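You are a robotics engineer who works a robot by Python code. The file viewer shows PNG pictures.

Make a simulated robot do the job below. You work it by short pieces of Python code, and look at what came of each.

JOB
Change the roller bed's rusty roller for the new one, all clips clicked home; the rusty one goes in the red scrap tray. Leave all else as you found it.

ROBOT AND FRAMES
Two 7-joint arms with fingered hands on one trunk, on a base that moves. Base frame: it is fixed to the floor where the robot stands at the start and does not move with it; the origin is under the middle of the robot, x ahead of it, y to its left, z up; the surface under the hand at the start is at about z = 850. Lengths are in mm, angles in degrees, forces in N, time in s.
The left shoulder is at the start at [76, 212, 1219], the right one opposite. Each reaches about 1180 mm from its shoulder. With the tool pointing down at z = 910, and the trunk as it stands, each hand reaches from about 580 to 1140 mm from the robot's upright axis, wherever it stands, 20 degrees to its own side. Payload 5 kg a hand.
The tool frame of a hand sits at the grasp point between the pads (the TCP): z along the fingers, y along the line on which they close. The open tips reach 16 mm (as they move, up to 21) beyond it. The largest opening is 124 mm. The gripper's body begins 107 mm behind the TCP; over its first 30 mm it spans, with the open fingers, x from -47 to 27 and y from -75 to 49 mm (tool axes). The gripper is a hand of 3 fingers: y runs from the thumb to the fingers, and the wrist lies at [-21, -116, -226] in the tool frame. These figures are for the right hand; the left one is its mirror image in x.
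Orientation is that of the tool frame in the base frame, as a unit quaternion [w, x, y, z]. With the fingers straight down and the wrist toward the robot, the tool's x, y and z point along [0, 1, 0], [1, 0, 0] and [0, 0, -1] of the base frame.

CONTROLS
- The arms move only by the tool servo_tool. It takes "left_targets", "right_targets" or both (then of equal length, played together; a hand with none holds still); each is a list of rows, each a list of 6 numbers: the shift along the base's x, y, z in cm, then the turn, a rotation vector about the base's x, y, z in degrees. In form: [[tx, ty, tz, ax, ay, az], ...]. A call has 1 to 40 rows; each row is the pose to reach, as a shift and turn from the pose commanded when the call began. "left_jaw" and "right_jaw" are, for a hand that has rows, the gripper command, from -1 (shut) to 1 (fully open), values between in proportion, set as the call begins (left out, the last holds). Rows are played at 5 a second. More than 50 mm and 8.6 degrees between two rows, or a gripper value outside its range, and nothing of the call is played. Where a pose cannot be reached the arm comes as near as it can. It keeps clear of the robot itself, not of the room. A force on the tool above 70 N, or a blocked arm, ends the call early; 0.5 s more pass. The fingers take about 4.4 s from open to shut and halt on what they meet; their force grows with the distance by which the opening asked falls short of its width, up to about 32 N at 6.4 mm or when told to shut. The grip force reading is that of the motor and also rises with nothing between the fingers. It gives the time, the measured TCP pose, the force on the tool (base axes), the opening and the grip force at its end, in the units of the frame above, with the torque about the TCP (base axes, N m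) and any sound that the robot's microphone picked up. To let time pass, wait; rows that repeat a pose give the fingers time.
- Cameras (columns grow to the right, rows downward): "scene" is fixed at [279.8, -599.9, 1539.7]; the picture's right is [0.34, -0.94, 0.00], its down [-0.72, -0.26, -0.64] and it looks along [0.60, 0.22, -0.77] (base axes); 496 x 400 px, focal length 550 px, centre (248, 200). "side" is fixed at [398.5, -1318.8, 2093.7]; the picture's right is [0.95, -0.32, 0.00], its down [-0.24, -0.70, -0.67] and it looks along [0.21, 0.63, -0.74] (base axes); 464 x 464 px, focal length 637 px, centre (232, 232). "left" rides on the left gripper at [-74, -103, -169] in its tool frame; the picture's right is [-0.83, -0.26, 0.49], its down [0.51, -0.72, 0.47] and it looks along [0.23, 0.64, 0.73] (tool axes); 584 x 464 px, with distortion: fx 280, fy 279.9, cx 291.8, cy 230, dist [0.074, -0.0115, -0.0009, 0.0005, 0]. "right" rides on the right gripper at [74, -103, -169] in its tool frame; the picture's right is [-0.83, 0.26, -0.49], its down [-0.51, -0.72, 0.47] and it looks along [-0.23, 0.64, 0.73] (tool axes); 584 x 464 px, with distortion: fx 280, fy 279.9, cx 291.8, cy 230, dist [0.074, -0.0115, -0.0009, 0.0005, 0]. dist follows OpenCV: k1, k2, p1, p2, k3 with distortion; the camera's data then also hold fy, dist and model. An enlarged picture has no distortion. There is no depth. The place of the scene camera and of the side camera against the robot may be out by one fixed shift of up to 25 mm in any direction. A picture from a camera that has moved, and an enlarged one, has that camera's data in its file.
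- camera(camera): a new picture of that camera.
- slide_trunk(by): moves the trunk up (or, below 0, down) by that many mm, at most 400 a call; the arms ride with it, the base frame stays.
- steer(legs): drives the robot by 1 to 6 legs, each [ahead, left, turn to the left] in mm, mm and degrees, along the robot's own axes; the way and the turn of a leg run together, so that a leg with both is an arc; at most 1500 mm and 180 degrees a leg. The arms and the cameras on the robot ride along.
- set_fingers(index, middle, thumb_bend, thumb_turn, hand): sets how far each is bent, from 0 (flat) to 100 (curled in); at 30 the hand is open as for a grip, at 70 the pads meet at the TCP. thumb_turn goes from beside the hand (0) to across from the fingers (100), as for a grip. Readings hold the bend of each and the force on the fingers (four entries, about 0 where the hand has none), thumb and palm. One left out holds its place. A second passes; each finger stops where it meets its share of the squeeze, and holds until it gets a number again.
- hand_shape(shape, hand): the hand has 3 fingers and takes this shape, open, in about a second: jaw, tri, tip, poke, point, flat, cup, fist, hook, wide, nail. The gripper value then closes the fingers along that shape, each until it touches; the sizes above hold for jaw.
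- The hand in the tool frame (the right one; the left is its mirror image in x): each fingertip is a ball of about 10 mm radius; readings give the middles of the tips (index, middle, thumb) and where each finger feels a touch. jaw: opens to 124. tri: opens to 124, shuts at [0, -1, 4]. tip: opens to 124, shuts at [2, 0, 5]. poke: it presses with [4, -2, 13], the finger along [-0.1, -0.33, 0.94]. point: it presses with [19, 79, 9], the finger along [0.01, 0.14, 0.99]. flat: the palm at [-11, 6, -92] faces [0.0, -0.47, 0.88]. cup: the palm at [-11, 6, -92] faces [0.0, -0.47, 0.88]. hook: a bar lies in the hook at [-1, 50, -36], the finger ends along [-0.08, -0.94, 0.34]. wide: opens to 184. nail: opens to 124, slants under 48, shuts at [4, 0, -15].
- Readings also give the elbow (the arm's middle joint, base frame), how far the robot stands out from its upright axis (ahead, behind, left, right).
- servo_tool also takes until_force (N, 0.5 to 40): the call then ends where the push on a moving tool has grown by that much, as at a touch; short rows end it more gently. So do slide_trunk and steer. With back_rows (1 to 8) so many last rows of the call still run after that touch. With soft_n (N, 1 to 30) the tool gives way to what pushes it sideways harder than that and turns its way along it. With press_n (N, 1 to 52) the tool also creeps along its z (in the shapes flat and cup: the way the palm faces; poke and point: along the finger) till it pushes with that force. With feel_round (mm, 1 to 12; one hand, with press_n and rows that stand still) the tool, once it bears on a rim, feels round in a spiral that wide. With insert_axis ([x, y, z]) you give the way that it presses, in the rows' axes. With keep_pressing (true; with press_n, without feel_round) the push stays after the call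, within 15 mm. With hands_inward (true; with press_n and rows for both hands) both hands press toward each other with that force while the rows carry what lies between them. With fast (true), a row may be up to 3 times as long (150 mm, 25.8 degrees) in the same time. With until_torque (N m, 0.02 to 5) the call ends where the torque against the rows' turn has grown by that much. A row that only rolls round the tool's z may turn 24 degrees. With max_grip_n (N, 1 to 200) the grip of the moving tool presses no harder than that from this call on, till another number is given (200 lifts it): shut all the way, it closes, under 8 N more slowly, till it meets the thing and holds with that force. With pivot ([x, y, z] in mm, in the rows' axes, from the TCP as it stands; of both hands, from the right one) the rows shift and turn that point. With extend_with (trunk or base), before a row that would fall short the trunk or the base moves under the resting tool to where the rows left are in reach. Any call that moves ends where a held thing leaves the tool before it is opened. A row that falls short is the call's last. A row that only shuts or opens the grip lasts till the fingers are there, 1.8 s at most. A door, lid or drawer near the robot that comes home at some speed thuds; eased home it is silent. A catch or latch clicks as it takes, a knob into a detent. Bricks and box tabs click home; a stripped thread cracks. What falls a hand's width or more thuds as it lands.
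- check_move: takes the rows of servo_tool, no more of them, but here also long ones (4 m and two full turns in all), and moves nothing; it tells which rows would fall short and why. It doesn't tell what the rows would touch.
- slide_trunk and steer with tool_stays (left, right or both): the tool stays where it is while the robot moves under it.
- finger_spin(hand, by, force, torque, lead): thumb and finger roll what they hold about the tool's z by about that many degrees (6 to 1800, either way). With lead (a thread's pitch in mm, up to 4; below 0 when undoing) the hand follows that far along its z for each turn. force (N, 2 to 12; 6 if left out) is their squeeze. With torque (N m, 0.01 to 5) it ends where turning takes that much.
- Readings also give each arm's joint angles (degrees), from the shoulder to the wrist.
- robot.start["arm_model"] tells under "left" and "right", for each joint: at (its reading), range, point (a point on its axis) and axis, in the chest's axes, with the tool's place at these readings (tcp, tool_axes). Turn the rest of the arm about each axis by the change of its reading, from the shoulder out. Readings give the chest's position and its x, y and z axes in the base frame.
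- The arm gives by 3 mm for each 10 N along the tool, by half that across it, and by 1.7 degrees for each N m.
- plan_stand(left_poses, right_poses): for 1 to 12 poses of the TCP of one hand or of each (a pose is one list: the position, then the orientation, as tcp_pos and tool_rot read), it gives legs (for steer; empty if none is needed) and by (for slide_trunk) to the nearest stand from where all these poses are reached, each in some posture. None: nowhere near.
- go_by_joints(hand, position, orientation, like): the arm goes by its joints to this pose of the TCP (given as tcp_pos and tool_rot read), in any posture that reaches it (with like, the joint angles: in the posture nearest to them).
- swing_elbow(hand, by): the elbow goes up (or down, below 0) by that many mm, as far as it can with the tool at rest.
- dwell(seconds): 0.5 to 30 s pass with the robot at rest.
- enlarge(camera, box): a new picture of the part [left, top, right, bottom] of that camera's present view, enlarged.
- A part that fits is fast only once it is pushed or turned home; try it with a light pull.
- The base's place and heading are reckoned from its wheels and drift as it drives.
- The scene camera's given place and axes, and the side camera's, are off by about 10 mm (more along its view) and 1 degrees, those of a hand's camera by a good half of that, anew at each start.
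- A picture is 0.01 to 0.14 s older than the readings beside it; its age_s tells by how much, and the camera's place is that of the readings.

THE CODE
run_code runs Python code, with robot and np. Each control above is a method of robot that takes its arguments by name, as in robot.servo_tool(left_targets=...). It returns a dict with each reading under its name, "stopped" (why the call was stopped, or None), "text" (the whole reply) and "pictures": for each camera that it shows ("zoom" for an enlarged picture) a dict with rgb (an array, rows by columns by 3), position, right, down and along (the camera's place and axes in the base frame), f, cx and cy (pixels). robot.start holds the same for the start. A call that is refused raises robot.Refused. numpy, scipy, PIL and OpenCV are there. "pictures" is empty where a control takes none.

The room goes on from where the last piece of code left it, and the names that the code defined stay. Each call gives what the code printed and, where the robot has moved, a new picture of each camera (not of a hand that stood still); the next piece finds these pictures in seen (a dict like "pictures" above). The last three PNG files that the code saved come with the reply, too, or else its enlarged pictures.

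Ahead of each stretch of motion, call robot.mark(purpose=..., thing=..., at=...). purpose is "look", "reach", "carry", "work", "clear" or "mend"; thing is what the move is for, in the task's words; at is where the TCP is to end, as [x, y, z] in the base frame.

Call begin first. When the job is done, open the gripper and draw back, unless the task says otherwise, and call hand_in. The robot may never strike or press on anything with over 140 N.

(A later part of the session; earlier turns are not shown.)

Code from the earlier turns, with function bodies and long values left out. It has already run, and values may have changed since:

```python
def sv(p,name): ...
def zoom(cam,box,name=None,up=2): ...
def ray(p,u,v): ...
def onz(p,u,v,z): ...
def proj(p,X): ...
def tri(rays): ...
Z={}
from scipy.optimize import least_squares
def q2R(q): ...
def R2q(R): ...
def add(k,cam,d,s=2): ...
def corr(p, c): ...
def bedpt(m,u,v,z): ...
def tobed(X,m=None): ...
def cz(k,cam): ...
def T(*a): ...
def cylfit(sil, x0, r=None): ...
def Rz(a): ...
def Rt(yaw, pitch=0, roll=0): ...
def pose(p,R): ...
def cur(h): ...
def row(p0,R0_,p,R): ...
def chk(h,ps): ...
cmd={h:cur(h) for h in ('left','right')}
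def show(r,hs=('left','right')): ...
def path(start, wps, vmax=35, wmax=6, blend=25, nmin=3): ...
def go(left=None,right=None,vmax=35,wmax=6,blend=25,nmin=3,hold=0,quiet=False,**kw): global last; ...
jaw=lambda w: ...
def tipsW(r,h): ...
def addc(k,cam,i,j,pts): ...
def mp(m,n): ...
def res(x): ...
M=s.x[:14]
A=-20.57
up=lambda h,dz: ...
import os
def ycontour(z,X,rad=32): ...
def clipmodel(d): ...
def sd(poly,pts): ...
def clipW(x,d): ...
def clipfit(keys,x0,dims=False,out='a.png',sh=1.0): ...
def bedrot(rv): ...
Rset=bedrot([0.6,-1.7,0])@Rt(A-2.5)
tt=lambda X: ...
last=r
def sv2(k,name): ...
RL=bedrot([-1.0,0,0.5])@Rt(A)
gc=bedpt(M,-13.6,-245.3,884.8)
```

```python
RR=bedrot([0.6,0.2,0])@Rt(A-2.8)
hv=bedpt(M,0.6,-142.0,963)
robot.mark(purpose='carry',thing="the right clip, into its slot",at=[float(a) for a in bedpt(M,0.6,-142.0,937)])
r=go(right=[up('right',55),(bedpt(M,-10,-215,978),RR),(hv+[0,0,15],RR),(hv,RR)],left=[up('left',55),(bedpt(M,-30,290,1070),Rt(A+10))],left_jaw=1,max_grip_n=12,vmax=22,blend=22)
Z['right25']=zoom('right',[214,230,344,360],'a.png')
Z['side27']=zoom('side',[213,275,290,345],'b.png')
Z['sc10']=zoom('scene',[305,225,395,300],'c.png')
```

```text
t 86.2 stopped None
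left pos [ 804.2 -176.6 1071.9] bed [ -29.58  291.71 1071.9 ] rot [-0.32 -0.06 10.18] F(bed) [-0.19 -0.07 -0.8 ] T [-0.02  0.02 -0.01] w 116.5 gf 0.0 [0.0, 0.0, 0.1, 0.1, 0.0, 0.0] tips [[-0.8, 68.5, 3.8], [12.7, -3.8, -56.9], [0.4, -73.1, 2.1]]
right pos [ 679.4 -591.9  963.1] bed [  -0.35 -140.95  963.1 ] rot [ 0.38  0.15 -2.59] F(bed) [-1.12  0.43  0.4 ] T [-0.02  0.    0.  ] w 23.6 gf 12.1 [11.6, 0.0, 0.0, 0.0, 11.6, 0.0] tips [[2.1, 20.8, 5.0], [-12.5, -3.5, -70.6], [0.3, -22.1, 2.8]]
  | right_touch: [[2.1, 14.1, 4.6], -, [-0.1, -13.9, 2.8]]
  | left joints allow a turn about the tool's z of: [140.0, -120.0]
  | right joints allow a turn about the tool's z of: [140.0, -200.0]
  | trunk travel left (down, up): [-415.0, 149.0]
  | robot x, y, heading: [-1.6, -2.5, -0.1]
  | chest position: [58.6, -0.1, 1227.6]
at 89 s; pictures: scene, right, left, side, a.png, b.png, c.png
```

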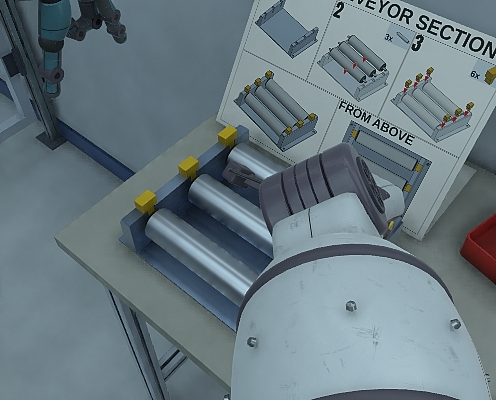

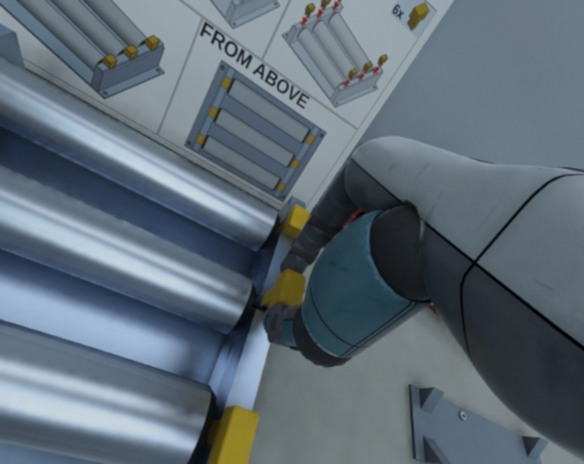

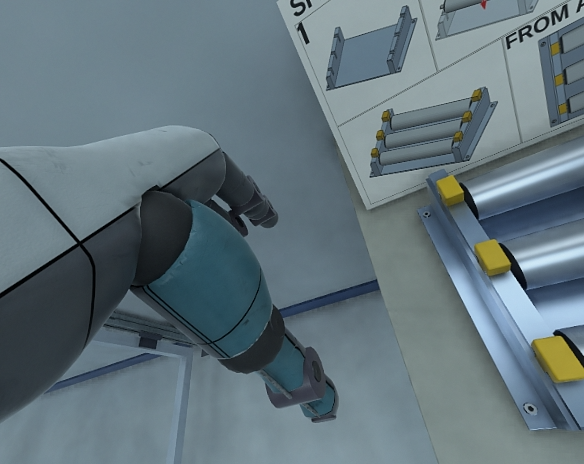

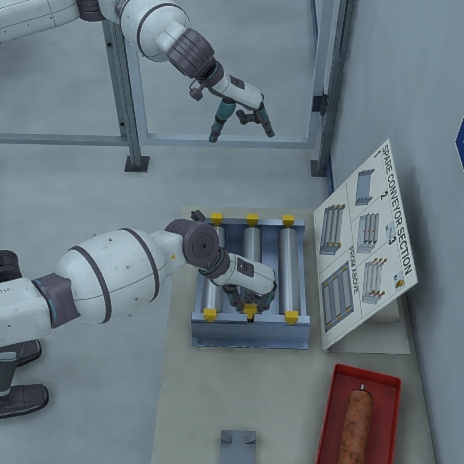

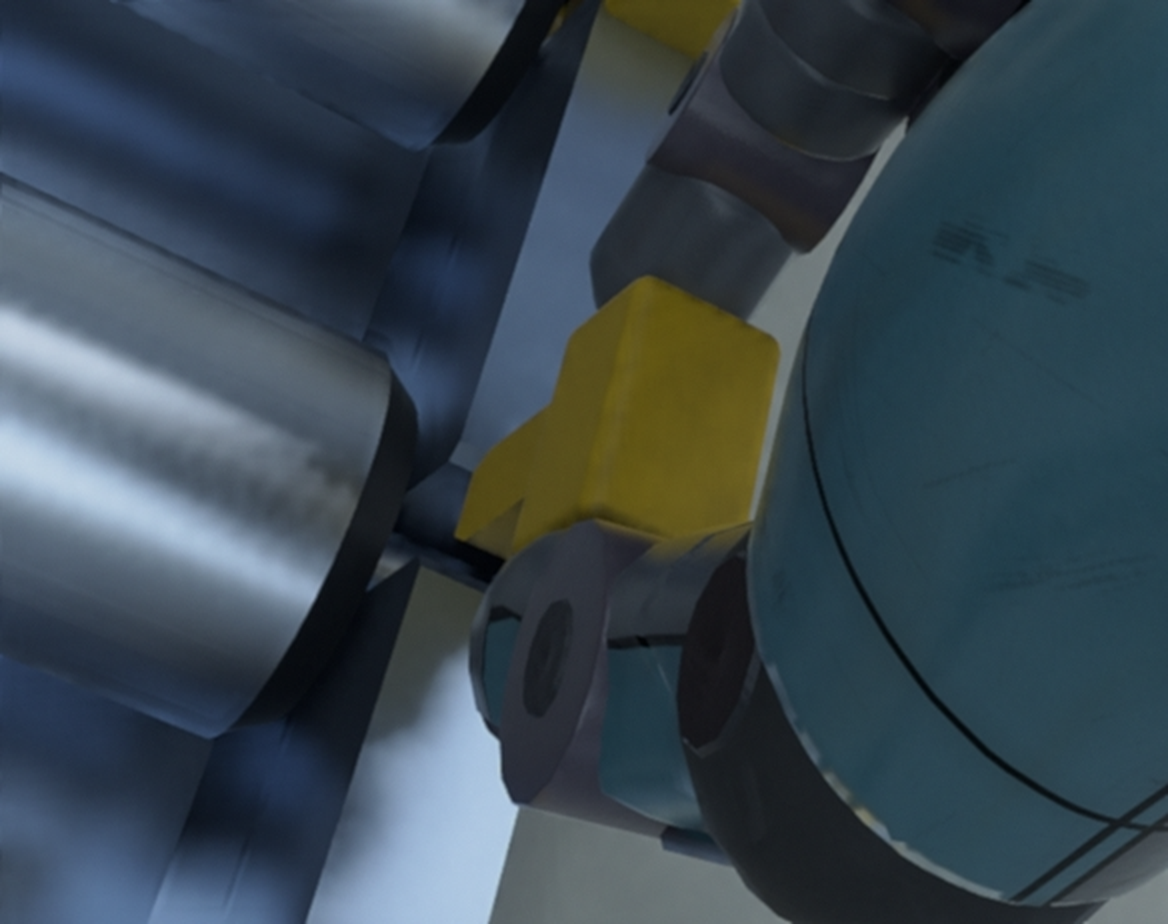

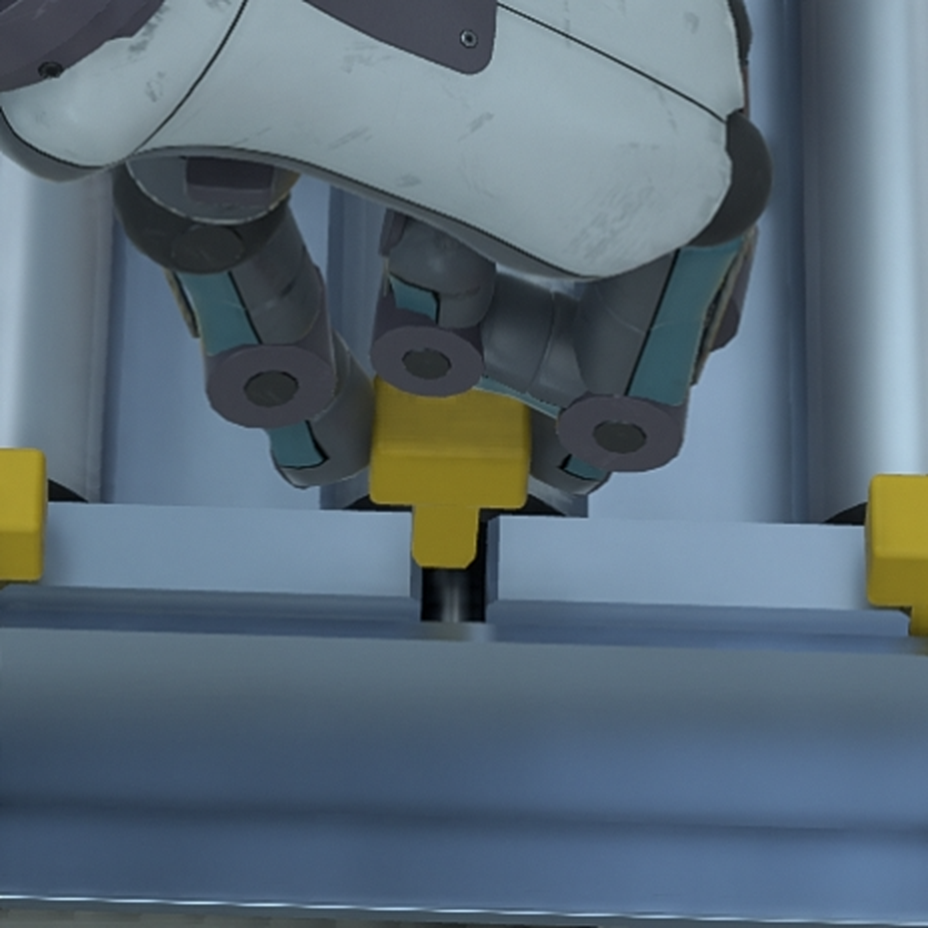

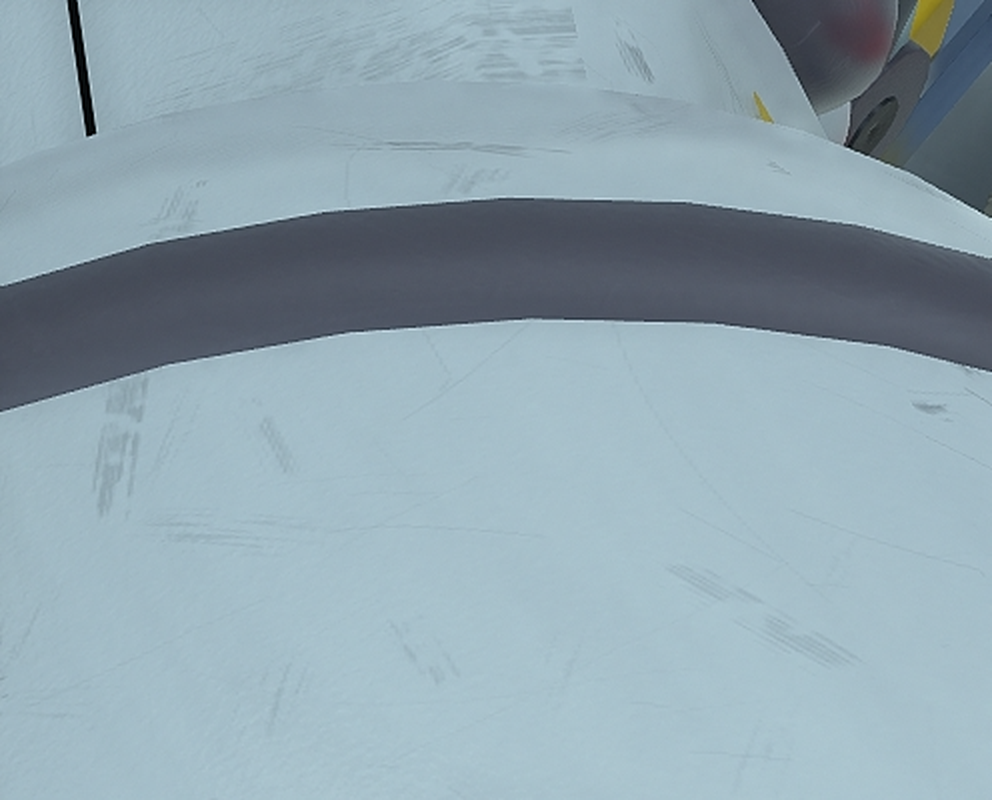

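```python
Ph=cz('right25','right');Ps=cz('side27','side')
si=onz(Ph,439.5/2,504.5/2,923.8); so=onz(Ps,454/2,597.5/2,923.8); print(tobed(si),tobed(so))
Bv=lambda x:Rz(A)@np.array(x,float)
f=lambda x:np.r_[(proj(Ph,si+Bv(x+[0,-0.25,0]))[0]*2-[463.5,508.5])/9,(proj(Ps,so+Bv(x+[0,0.25,0]))[0]*2-[444,568])/5.5]
s=least_squares(f,np.array([0,0,6.])); print(s.x,s.fun)
xr=clipfit([('right25','right'),('side27','side')],np.array([-1,-141,966,0,0,0.]),out='a.png')
os.remove('b.png');os.remove('c.png')
```

```text
[  -0.41 -132.74  923.8 ] [   0.19 -150.47  923.8 ]
[-2.47  0.17  8.26] [-0.01 -0.58 -0.52  0.27]
clip pose [  -0.71 -141.7   967.62   -0.21    1.81    0.27] dims  view shifts [-0.   -0.    0.33  0.11] inl 0.5064516129032258
at 89 s; pictures: a.png
```

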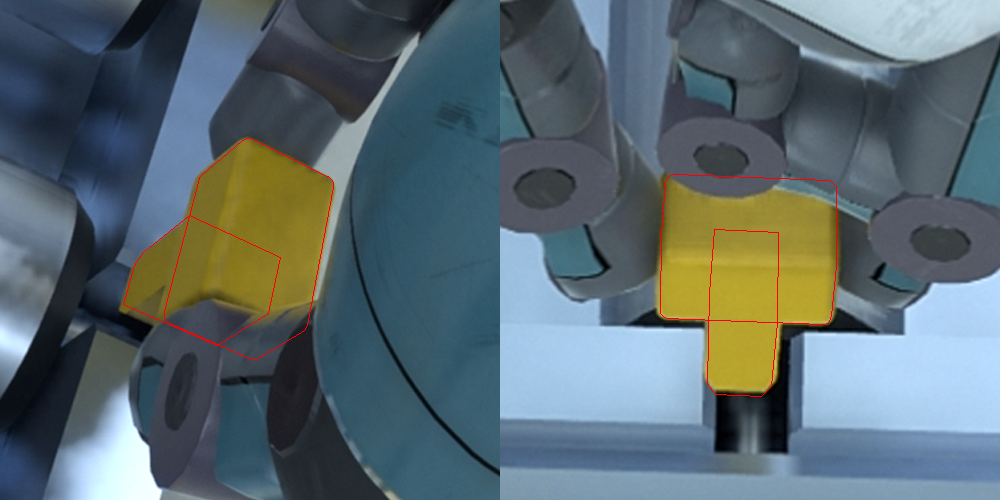

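```python
RR=bedrot([0.6,-1.5,0])@Rt(A-2.8)
robot.mark(purpose='carry',thing="the right clip, into its slot",at=[float(a) for a in bedpt(M,1.8,-141.7,936)])
r=go(right=[(bedpt(M,1.8,-141.6,959),RR),(bedpt(M,1.8,-141.6,938.5),RR)],vmax=4,until_force=4)
Z['right26']=zoom('right',[224,210,364,380],'a.png')
Z['side28']=zoom('side',[213,280,290,340],'b.png')
```

```text
t 92.7 stopped None
right pos [ 679.2 -592.2  938.7] bed [  -0.43 -141.3   938.7 ] rot [ 0.33 -1.34 -2.69] F(bed) [-0.64 -1.42  2.3 ] T [0.03 0.09 0.02] w 23.7 gf 11.8 [11.8, 0.1, 0.0, 0.0, 14.3, 0.1] tips [[2.1, 20.8, 5.0], [-12.5, -3.5, -70.6], [0.3, -22.1, 2.8]]
  | right_touch: [[1.3, 14.2, 5.4], -, [1.1, -17.1, 6.4]]
  | right joints allow a turn about the tool's z of: [160.0, -200.0]
  | trunk travel left (down, up): [-415.0, 149.0]
  | robot x, y, heading: [-1.6, -2.5, -0.1]
  | chest position: [58.6, -0.3, 1227.6]
at 95 s; pictures: scene, right, side, a.png, b.png
```

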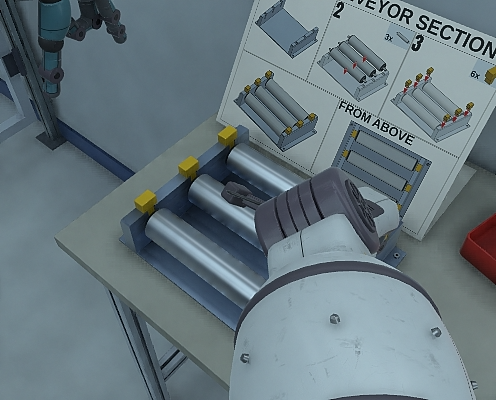

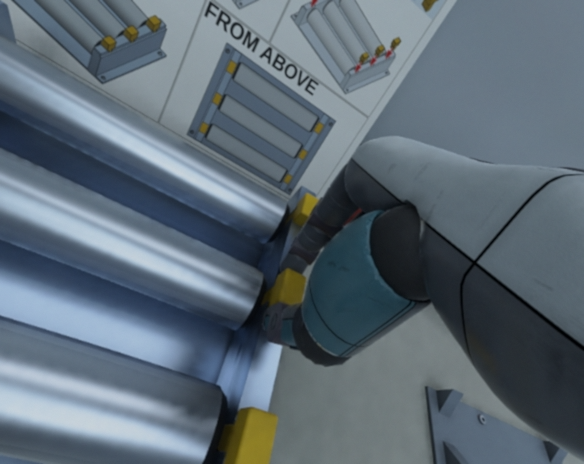

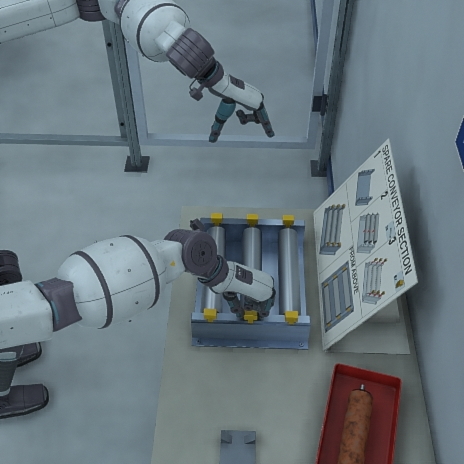

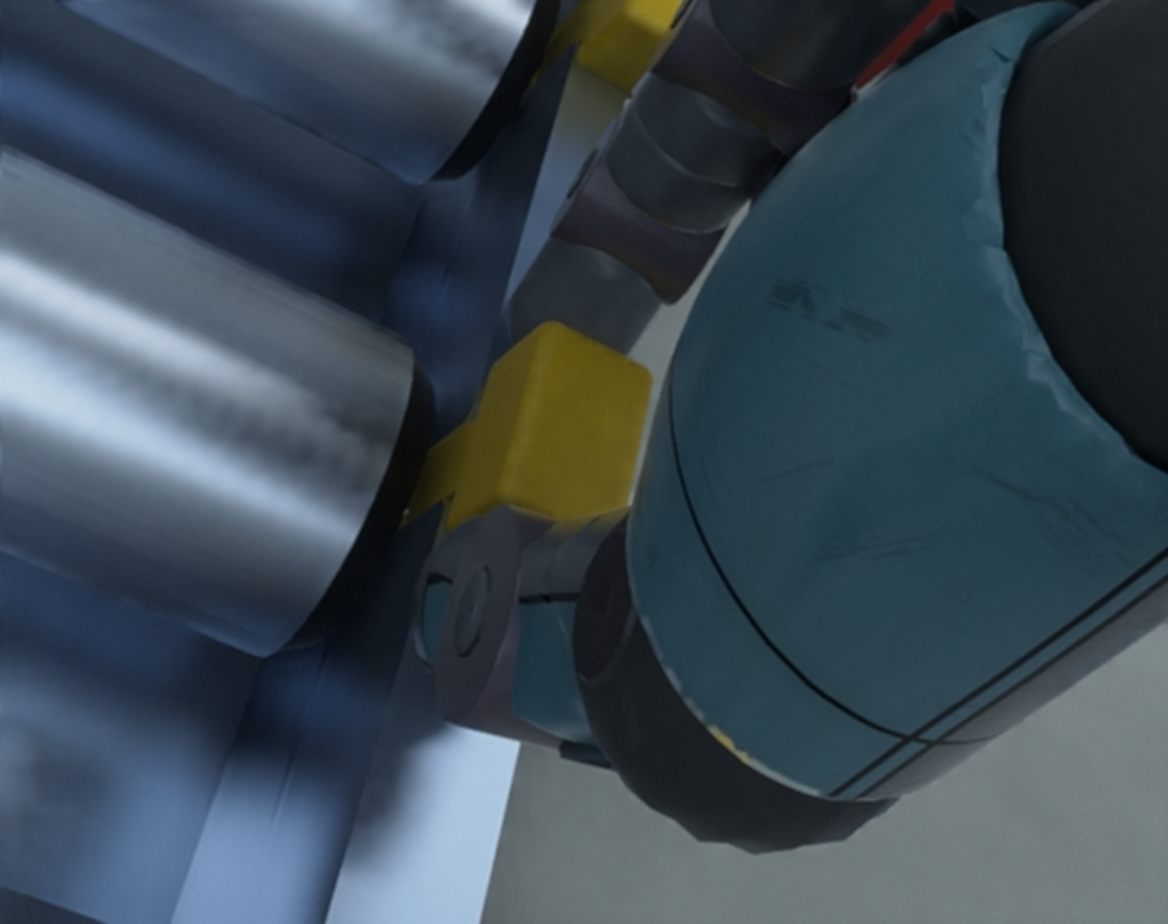

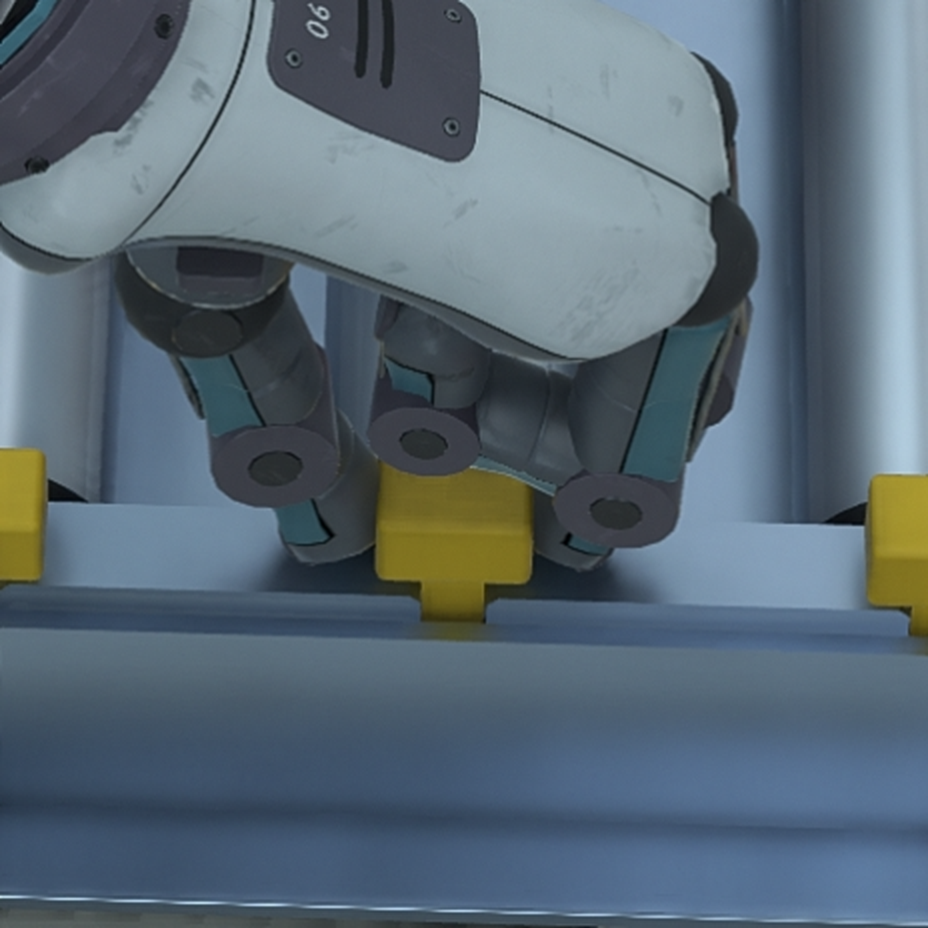

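```python
RR=bedrot([0.3,-0.3,0])@Rt(A-2.8)
g2=bedpt(M,1.6,-142.0,940.2)
robot.mark(purpose='work',thing="press the right clip home",at=[float(a) for a in g2])
r=go(right=[cmd['right']],right_jaw=jaw(34),nmin=1,quiet=True)
r=go(right=[(g2,RR)],nmin=1,quiet=False)
Z['side29']=zoom('side',[213,280,290,340],'c.png')
r=go(right=[(g2,RR)],right_jaw=-1,max_grip_n=12,nmin=1)
Z['right27']=zoom('right',[224,210,364,380],'a.png')
Z['side30']=zoom('side',[213,280,290,340],'b.png')
```

```text
t 98.4 stopped None
right pos [ 680.6 -592.4  939.8] bed [   0.95 -140.99  939.8 ] rot [-0.14 -0.6  -2.69] F(bed) [-0.02 -0.22 -0.7 ] T [ 0.   -0.01 -0.04] w 34.7 gf 0.1 [0.0, 0.0, 0.0, 0.0, 0.0, 0.0] tips [[2.0, 26.0, 4.9], [-13.0, -3.6, -68.8], [0.1, -29.7, 3.0]]
  | right joints allow a turn about the tool's z of: [140.0, -200.0]
  | trunk travel left (down, up): [-415.0, 149.0]
  | robot x, y, heading: [-1.6, -2.5, -0.1]
  | chest position: [58.8, -0.2, 1227.6]
t 101.1 stopped None
right pos [ 680.8 -592.6  939.7] bed [   1.21 -141.11  939.7 ] rot [-0.14 -0.6  -2.69] F(bed) [1.54 0.15 0.7 ] T [-0.02 -0.02 -0.04] w 24.3 gf 11.7 [11.5, 0.0, 0.0, 0.0, 10.0, 0.1] tips [[2.4, 20.3, 4.8], [-13.0, -4.1, -62.7], [0.0, -23.0, 3.4]]
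  | left_mean force: [0.08, 0.07, -0.13]
  | right_mean force: [0.4, 0.14, 0.0]
  | right_touch: [[1.6, 13.0, 4.5], -, [1.1, -15.0, 2.1]]
  | right joints allow a turn about the tool's z of: [140.0, -200.0]
  | trunk travel left (down, up): [-415.0, 149.0]
  | robot x, y, heading: [-1.6, -2.5, -0.1]
  | chest position: [58.8, -0.3, 1227.6]
at 103 s; pictures: scene, side, c.png, a.png, b.png
```

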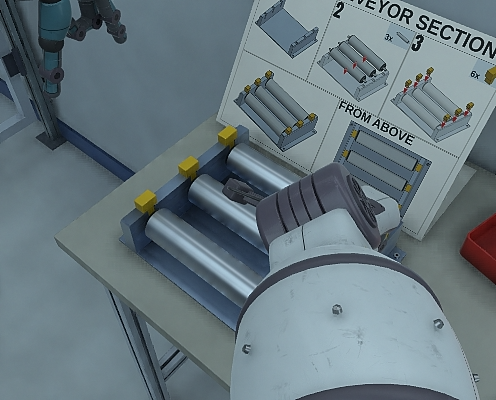

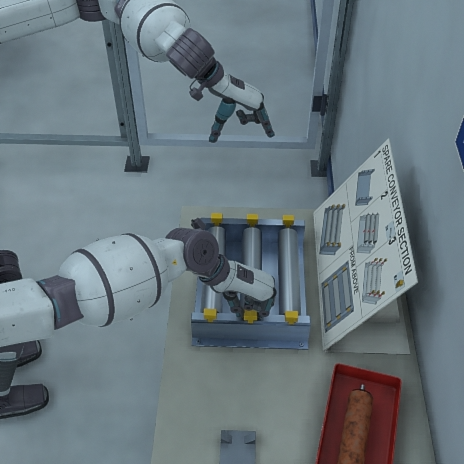

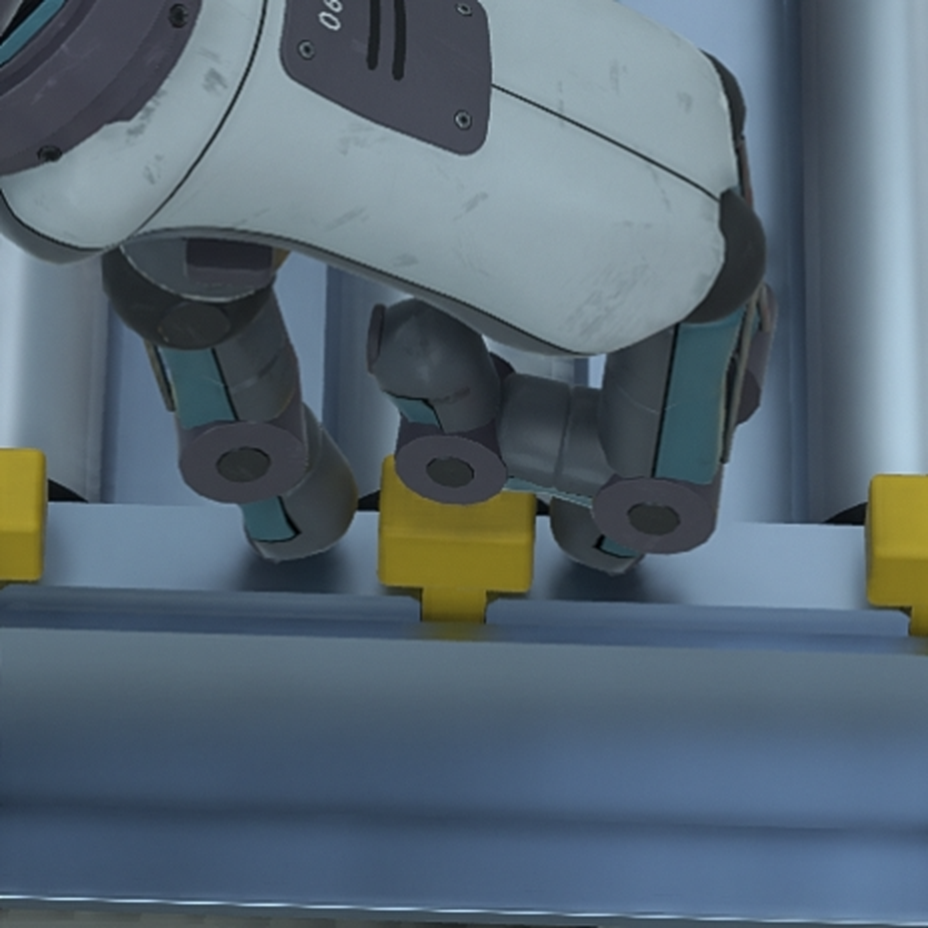

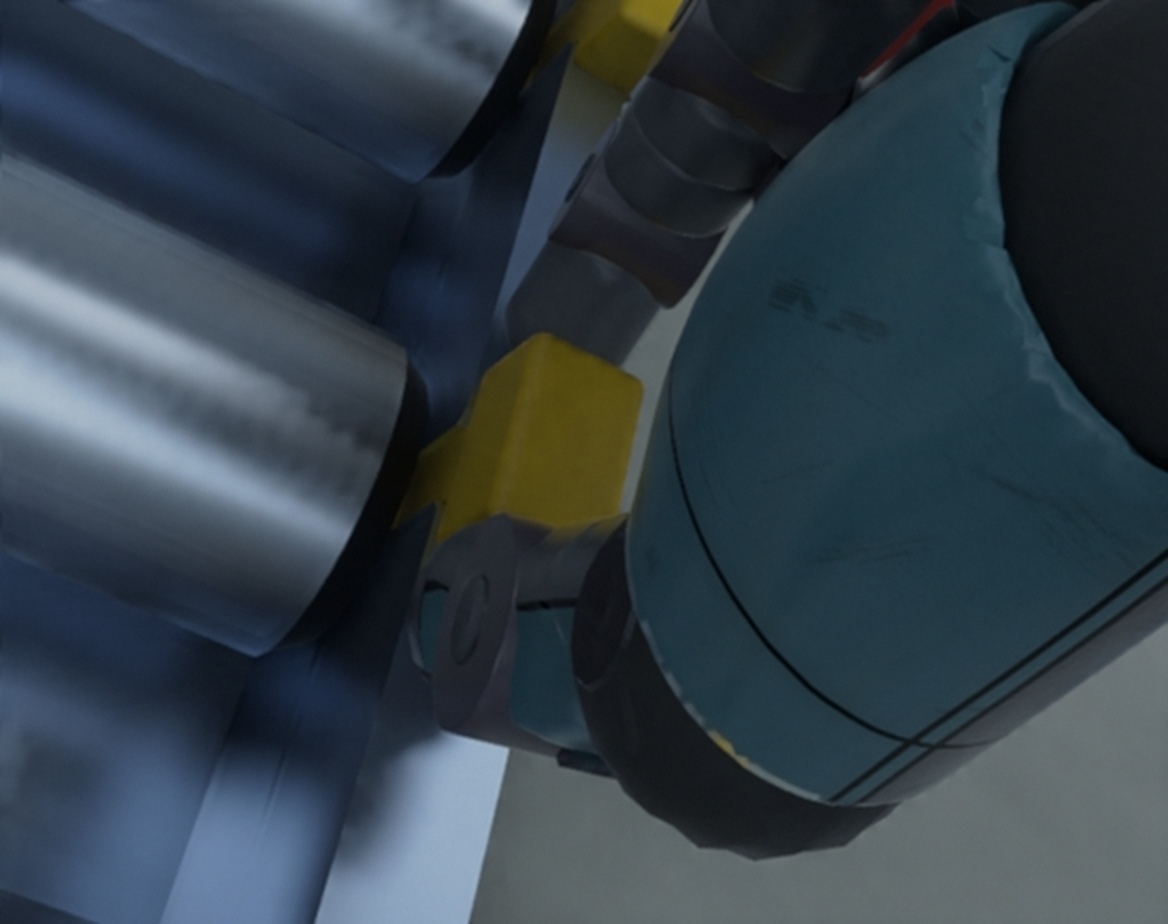

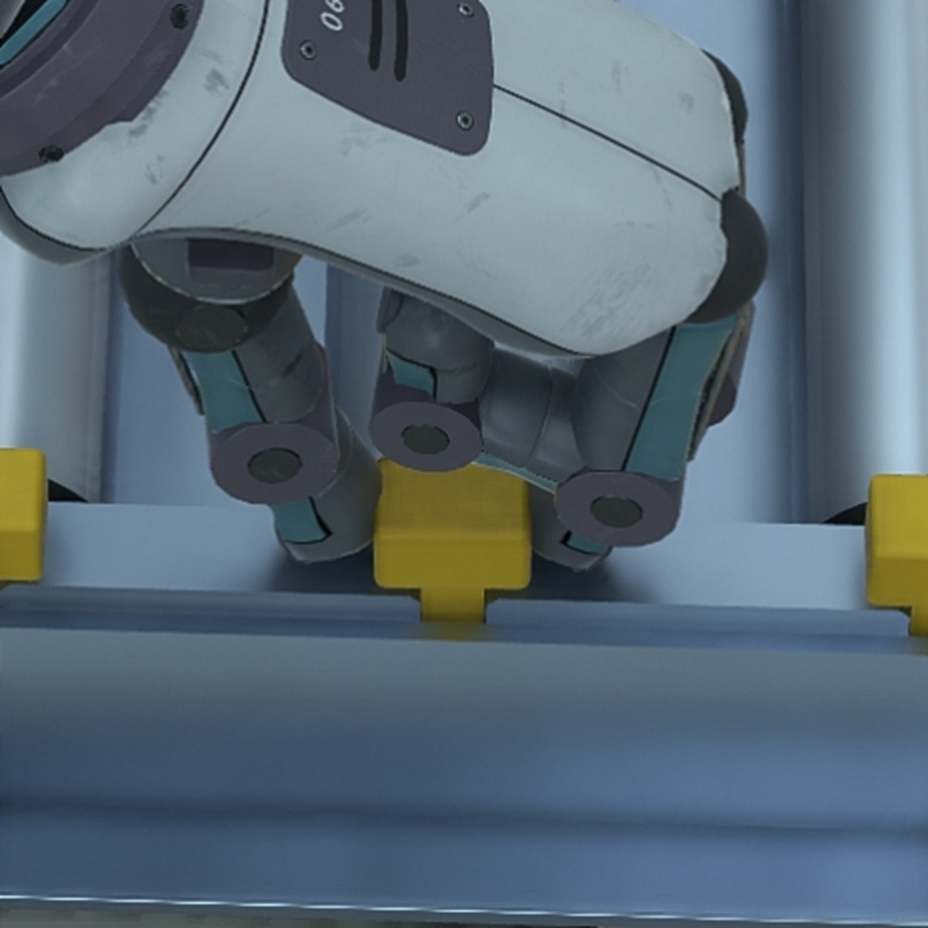

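```python
r=go(right=[(bedpt(M,1.8,-142.0,933.8),RR)],vmax=1.2,until_force=16,max_grip_n=18)
Z['right28']=zoom('right',[224,210,364,380],'a.png')
Z['side31']=zoom('side',[213,280,290,340],'b.png'); os.remove('c.png')
```

```text
t 106.9 stopped None
right pos [ 681.3 -592.7  938.4] bed [   1.71 -141.03  938.4 ] rot [ 0.14 -0.8  -2.53] F(bed) [-0.13 -3.36  8.3 ] T [ 0.11 -0.07  0.03] w 24.0 gf 17.9 [29.1, 0.0, 0.1, 0.1, 19.8, 0.0] tips [[2.6, 19.5, 5.0], [-12.2, -3.4, -70.9], [-0.4, -22.4, 3.8]]
  | right_touch: [[3.6, 15.8, 8.9], -, [2.1, -16.1, 5.4]]
  | right joints allow a turn about the tool's z of: [140.0, -200.0]
  | trunk travel left (down, up): [-415.0, 149.0]
  | robot x, y, heading: [-1.6, -2.5, -0.1]
  | chest position: [56.9, 0.4, 1228.2]
  | heard: snap
at 109 s; pictures: scene, side, a.png, b.png
```

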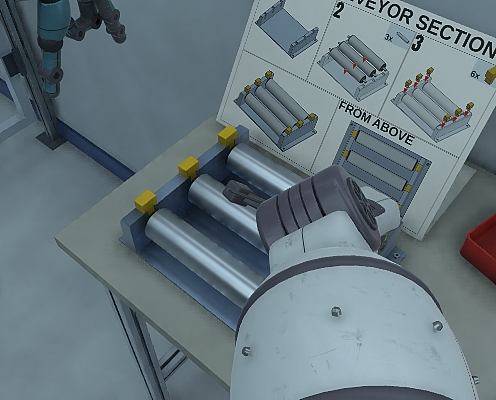

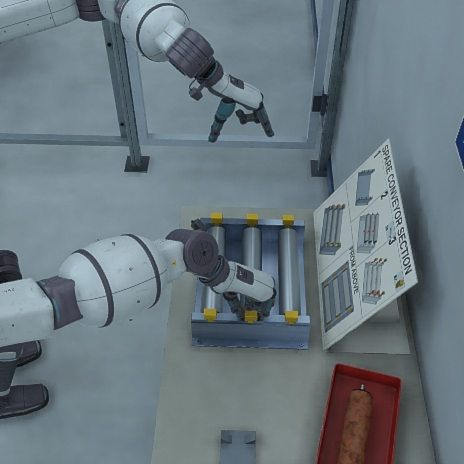

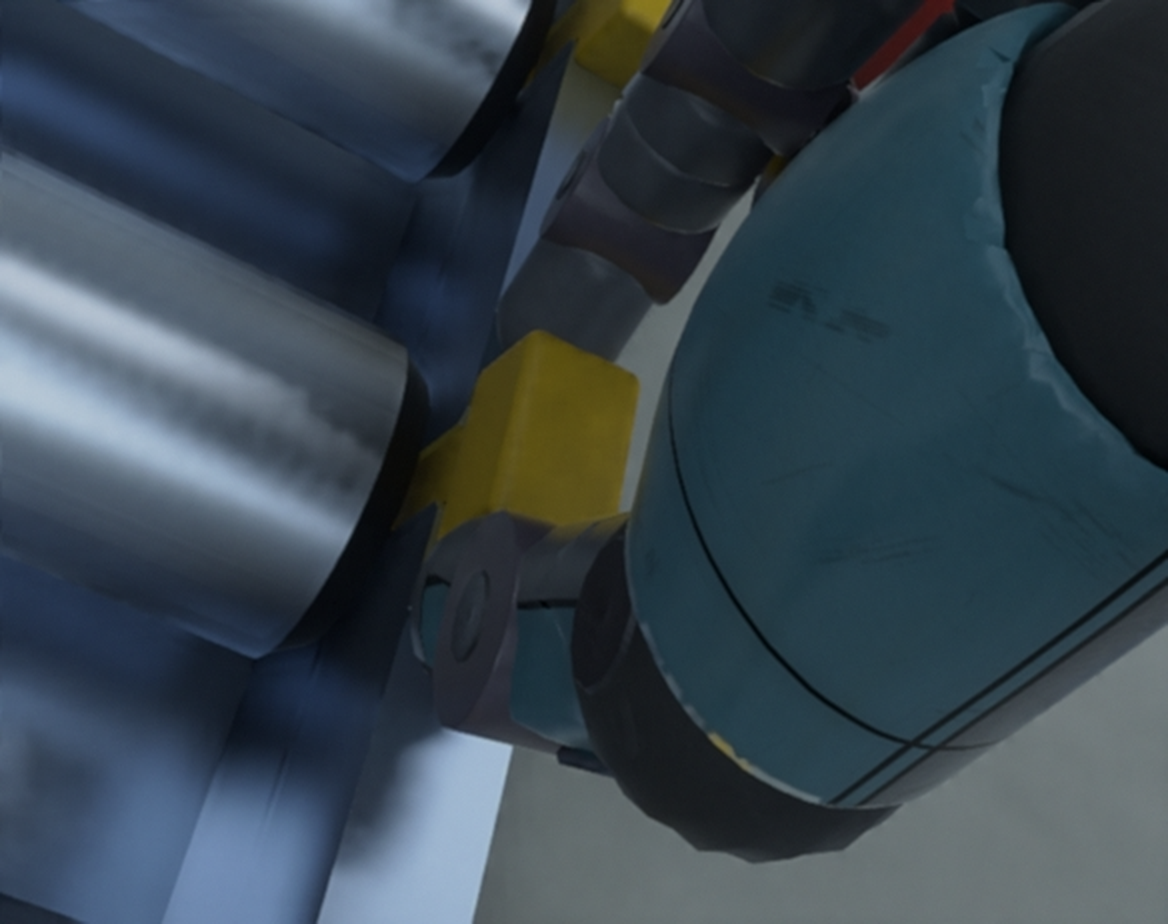

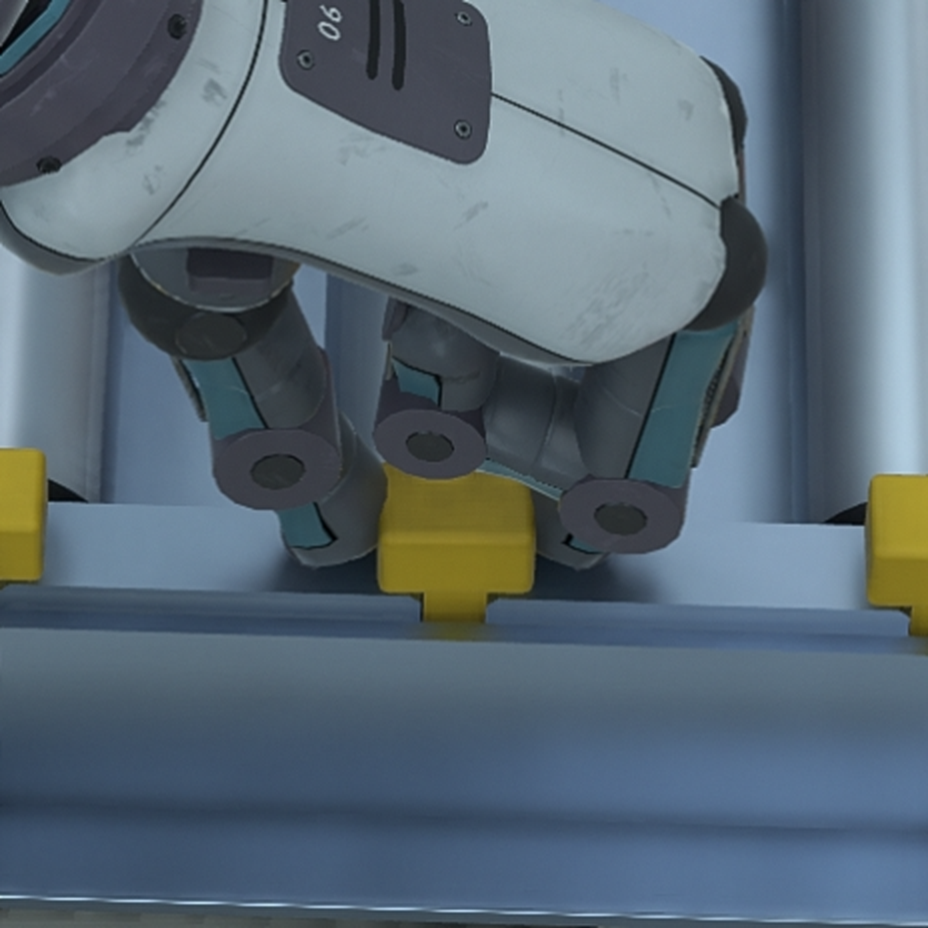

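```python
robot.mark(purpose='work',thing="try the right clip with a light pull",at=[float(a) for a in bedpt(M,1.8,-142.0,939.7)])
r=go(right=[(bedpt(M,1.8,-142.2,939.7),RR)],vmax=2.5,hold=3)
os.remove('a.png');os.remove('b.png')
```

```text
t 111.5 stopped None
right pos [ 682.1 -594.5  940.5] bed [   3.09 -142.43  940.5 ] rot [-0.14 -0.6  -2.43] F(bed) [-0.19 -1.78  1.9 ] T [-0.02 -0.04  0.04] w 22.2 gf 18.0 [16.8, 0.0, 0.0, 0.1, 16.0, 0.0] tips [[2.2, 20.3, 4.7], [-12.2, -3.4, -70.9], [3.1, -20.9, 3.7]]
  | left_mean force: [0.26, 0.03, -0.11]
  | right_mean force: [-0.18, -1.14, 1.36]
  | right_touch: [[2.6, 12.7, 6.2], -, [3.0, -14.0, 2.2]]
  | right joints allow a turn about the tool's z of: [140.0, -200.0]
  | trunk travel left (down, up): [-415.0, 149.0]
  | robot x, y, heading: [-1.6, -2.5, -0.1]
  | chest position: [58.2, 0.1, 1229.1]
  | heard: pop
at 112 s; pictures: scene, side
```

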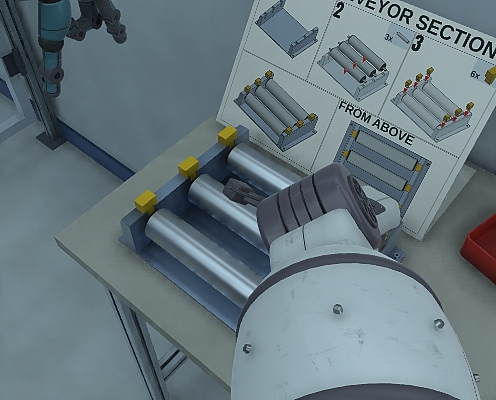

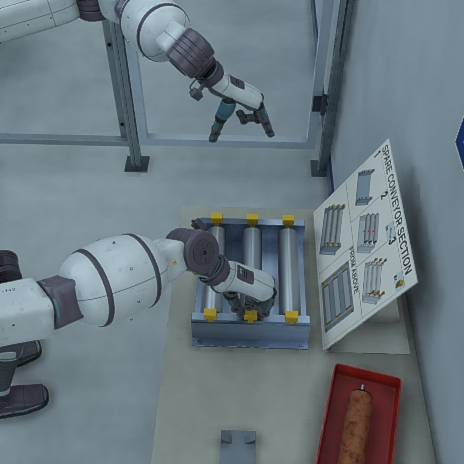

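```python
Z['right29']=zoom('right',[224,210,364,380],'a.png')
Z['side32']=zoom('side',[213,280,290,340],'b.png')
print(last['right_joint angles'],last['right_bend'],last['right_elbow'])
```

```text
[-3.4, 99.0, 19.3, 107.0, 60.8, -51.1, 59.0] [62.0, 100.0, 62.0, 100.0] [148.1, -681.3, 1274.8]
at 115 s; pictures: a.png, b.png
```

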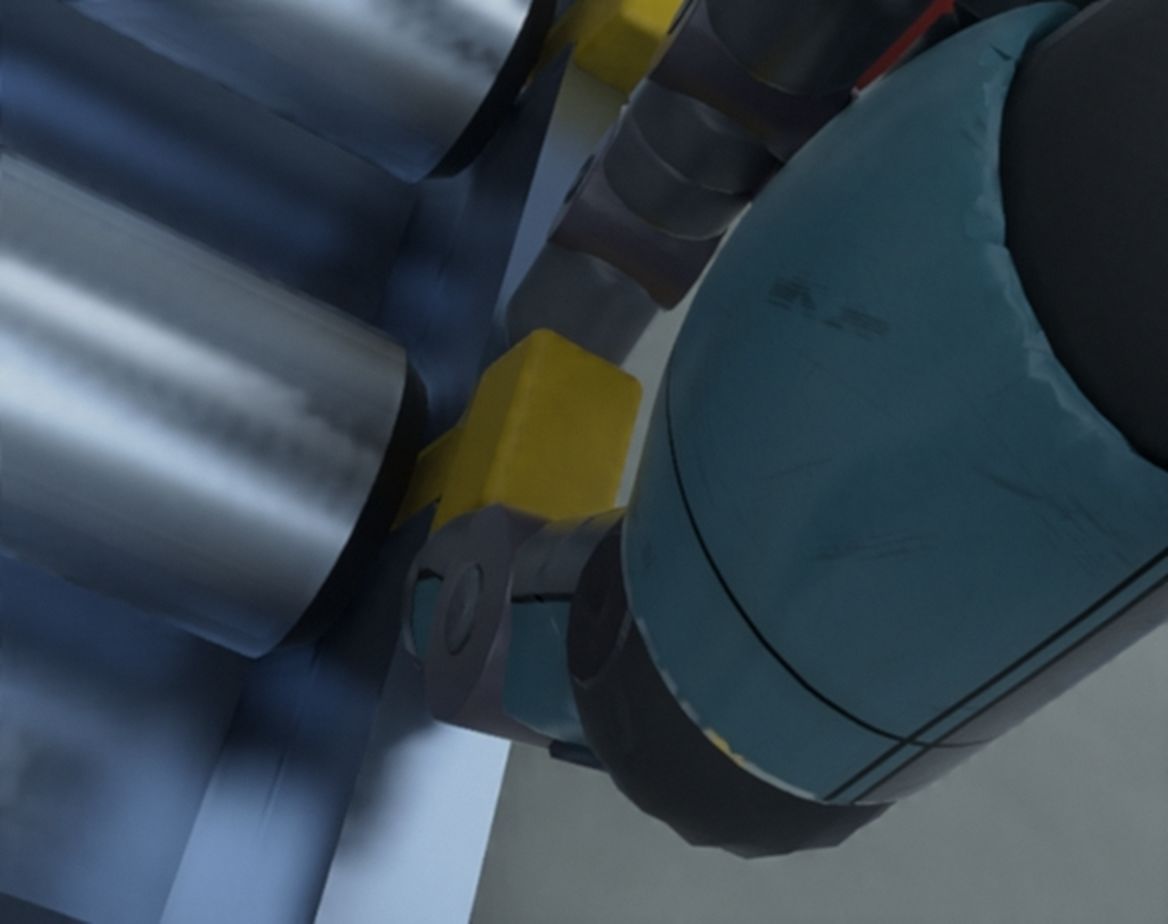

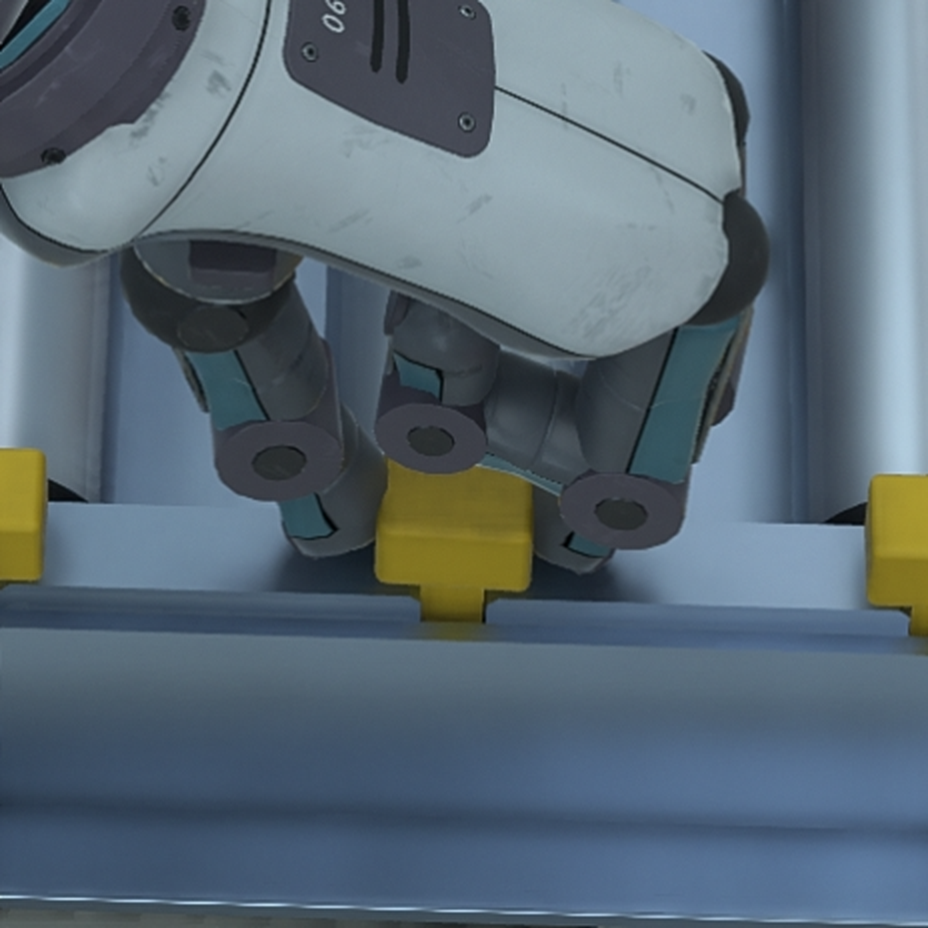

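```python
g2=bedpt(M,1.7,-142.3,940.8)
robot.mark(purpose='mend',thing="the right clip, freed by the pull: lift clear and press home again",at=[float(a) for a in g2])
r=go(right=[(g2,RR)],right_jaw=jaw(34),nmin=1,hold=2,quiet=False)
r=go(right=[(g2,RR)],right_jaw=-1,max_grip_n=7.5,nmin=1)
Z['side33']=zoom('side',[213,280,290,340],'c.png')
Z['right30']=zoom('right',[224,210,364,380],'a.png')
os.remove('b.png')
```

```text
t 116.6 stopped None
right pos [ 679.  -594.2  939.6] bed [   0.09 -143.24  939.6 ] rot [-0.07 -0.51 -2.53] F(bed) [-0.75  0.57  0.9 ] T [-0.01  0.02 -0.02] w 31.6 gf 0.1 [0.0, 0.1, 0.0, 0.1, 0.0, 0.0] tips [[0.8, 25.2, 4.7], [-12.2, -3.4, -70.9], [1.9, -28.0, 3.0]]
  | left_mean force: [0.0, 0.17, 0.49]
  | right_mean force: [0.53, 0.12, -0.1]
  | right joints allow a turn about the tool's z of: [140.0, -200.0]
  | trunk travel left (down, up): [-415.0, 149.0]
  | robot x, y, heading: [-1.6, -2.5, -0.1]
  | chest position: [58.3, 0.1, 1229.1]
t 118.3 stopped None
right pos [ 679.2 -594.3  939.6] bed [   0.31 -143.26  939.6 ] rot [-0.07 -0.51 -2.53] F(bed) [ 1.16 -0.53 -0.3 ] T [ 0.02 -0.02  0.  ] w 24.7 gf 7.6 [6.8, 0.0, 0.0, 0.0, 6.0, 0.1] tips [[2.2, 21.0, 5.0], [-11.8, -3.6, -61.9], [-0.8, -22.5, 2.7]]
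  | left_mean force: [-0.17, -0.19, -0.07]
  | right_mean force: [0.18, -0.27, 0.23]
  | right_touch: [[1.5, 14.7, 5.2], -, [1.4, -13.6, 3.2]]
  | right joints allow a turn about the tool's z of: [140.0, -200.0]
  | trunk travel left (down, up): [-415.0, 149.0]
  | robot x, y, heading: [-1.6, -2.5, -0.1]
  | chest position: [58.3, -0.0, 1229.1]
at 120 s; pictures: scene, side, c.png, a.png
```

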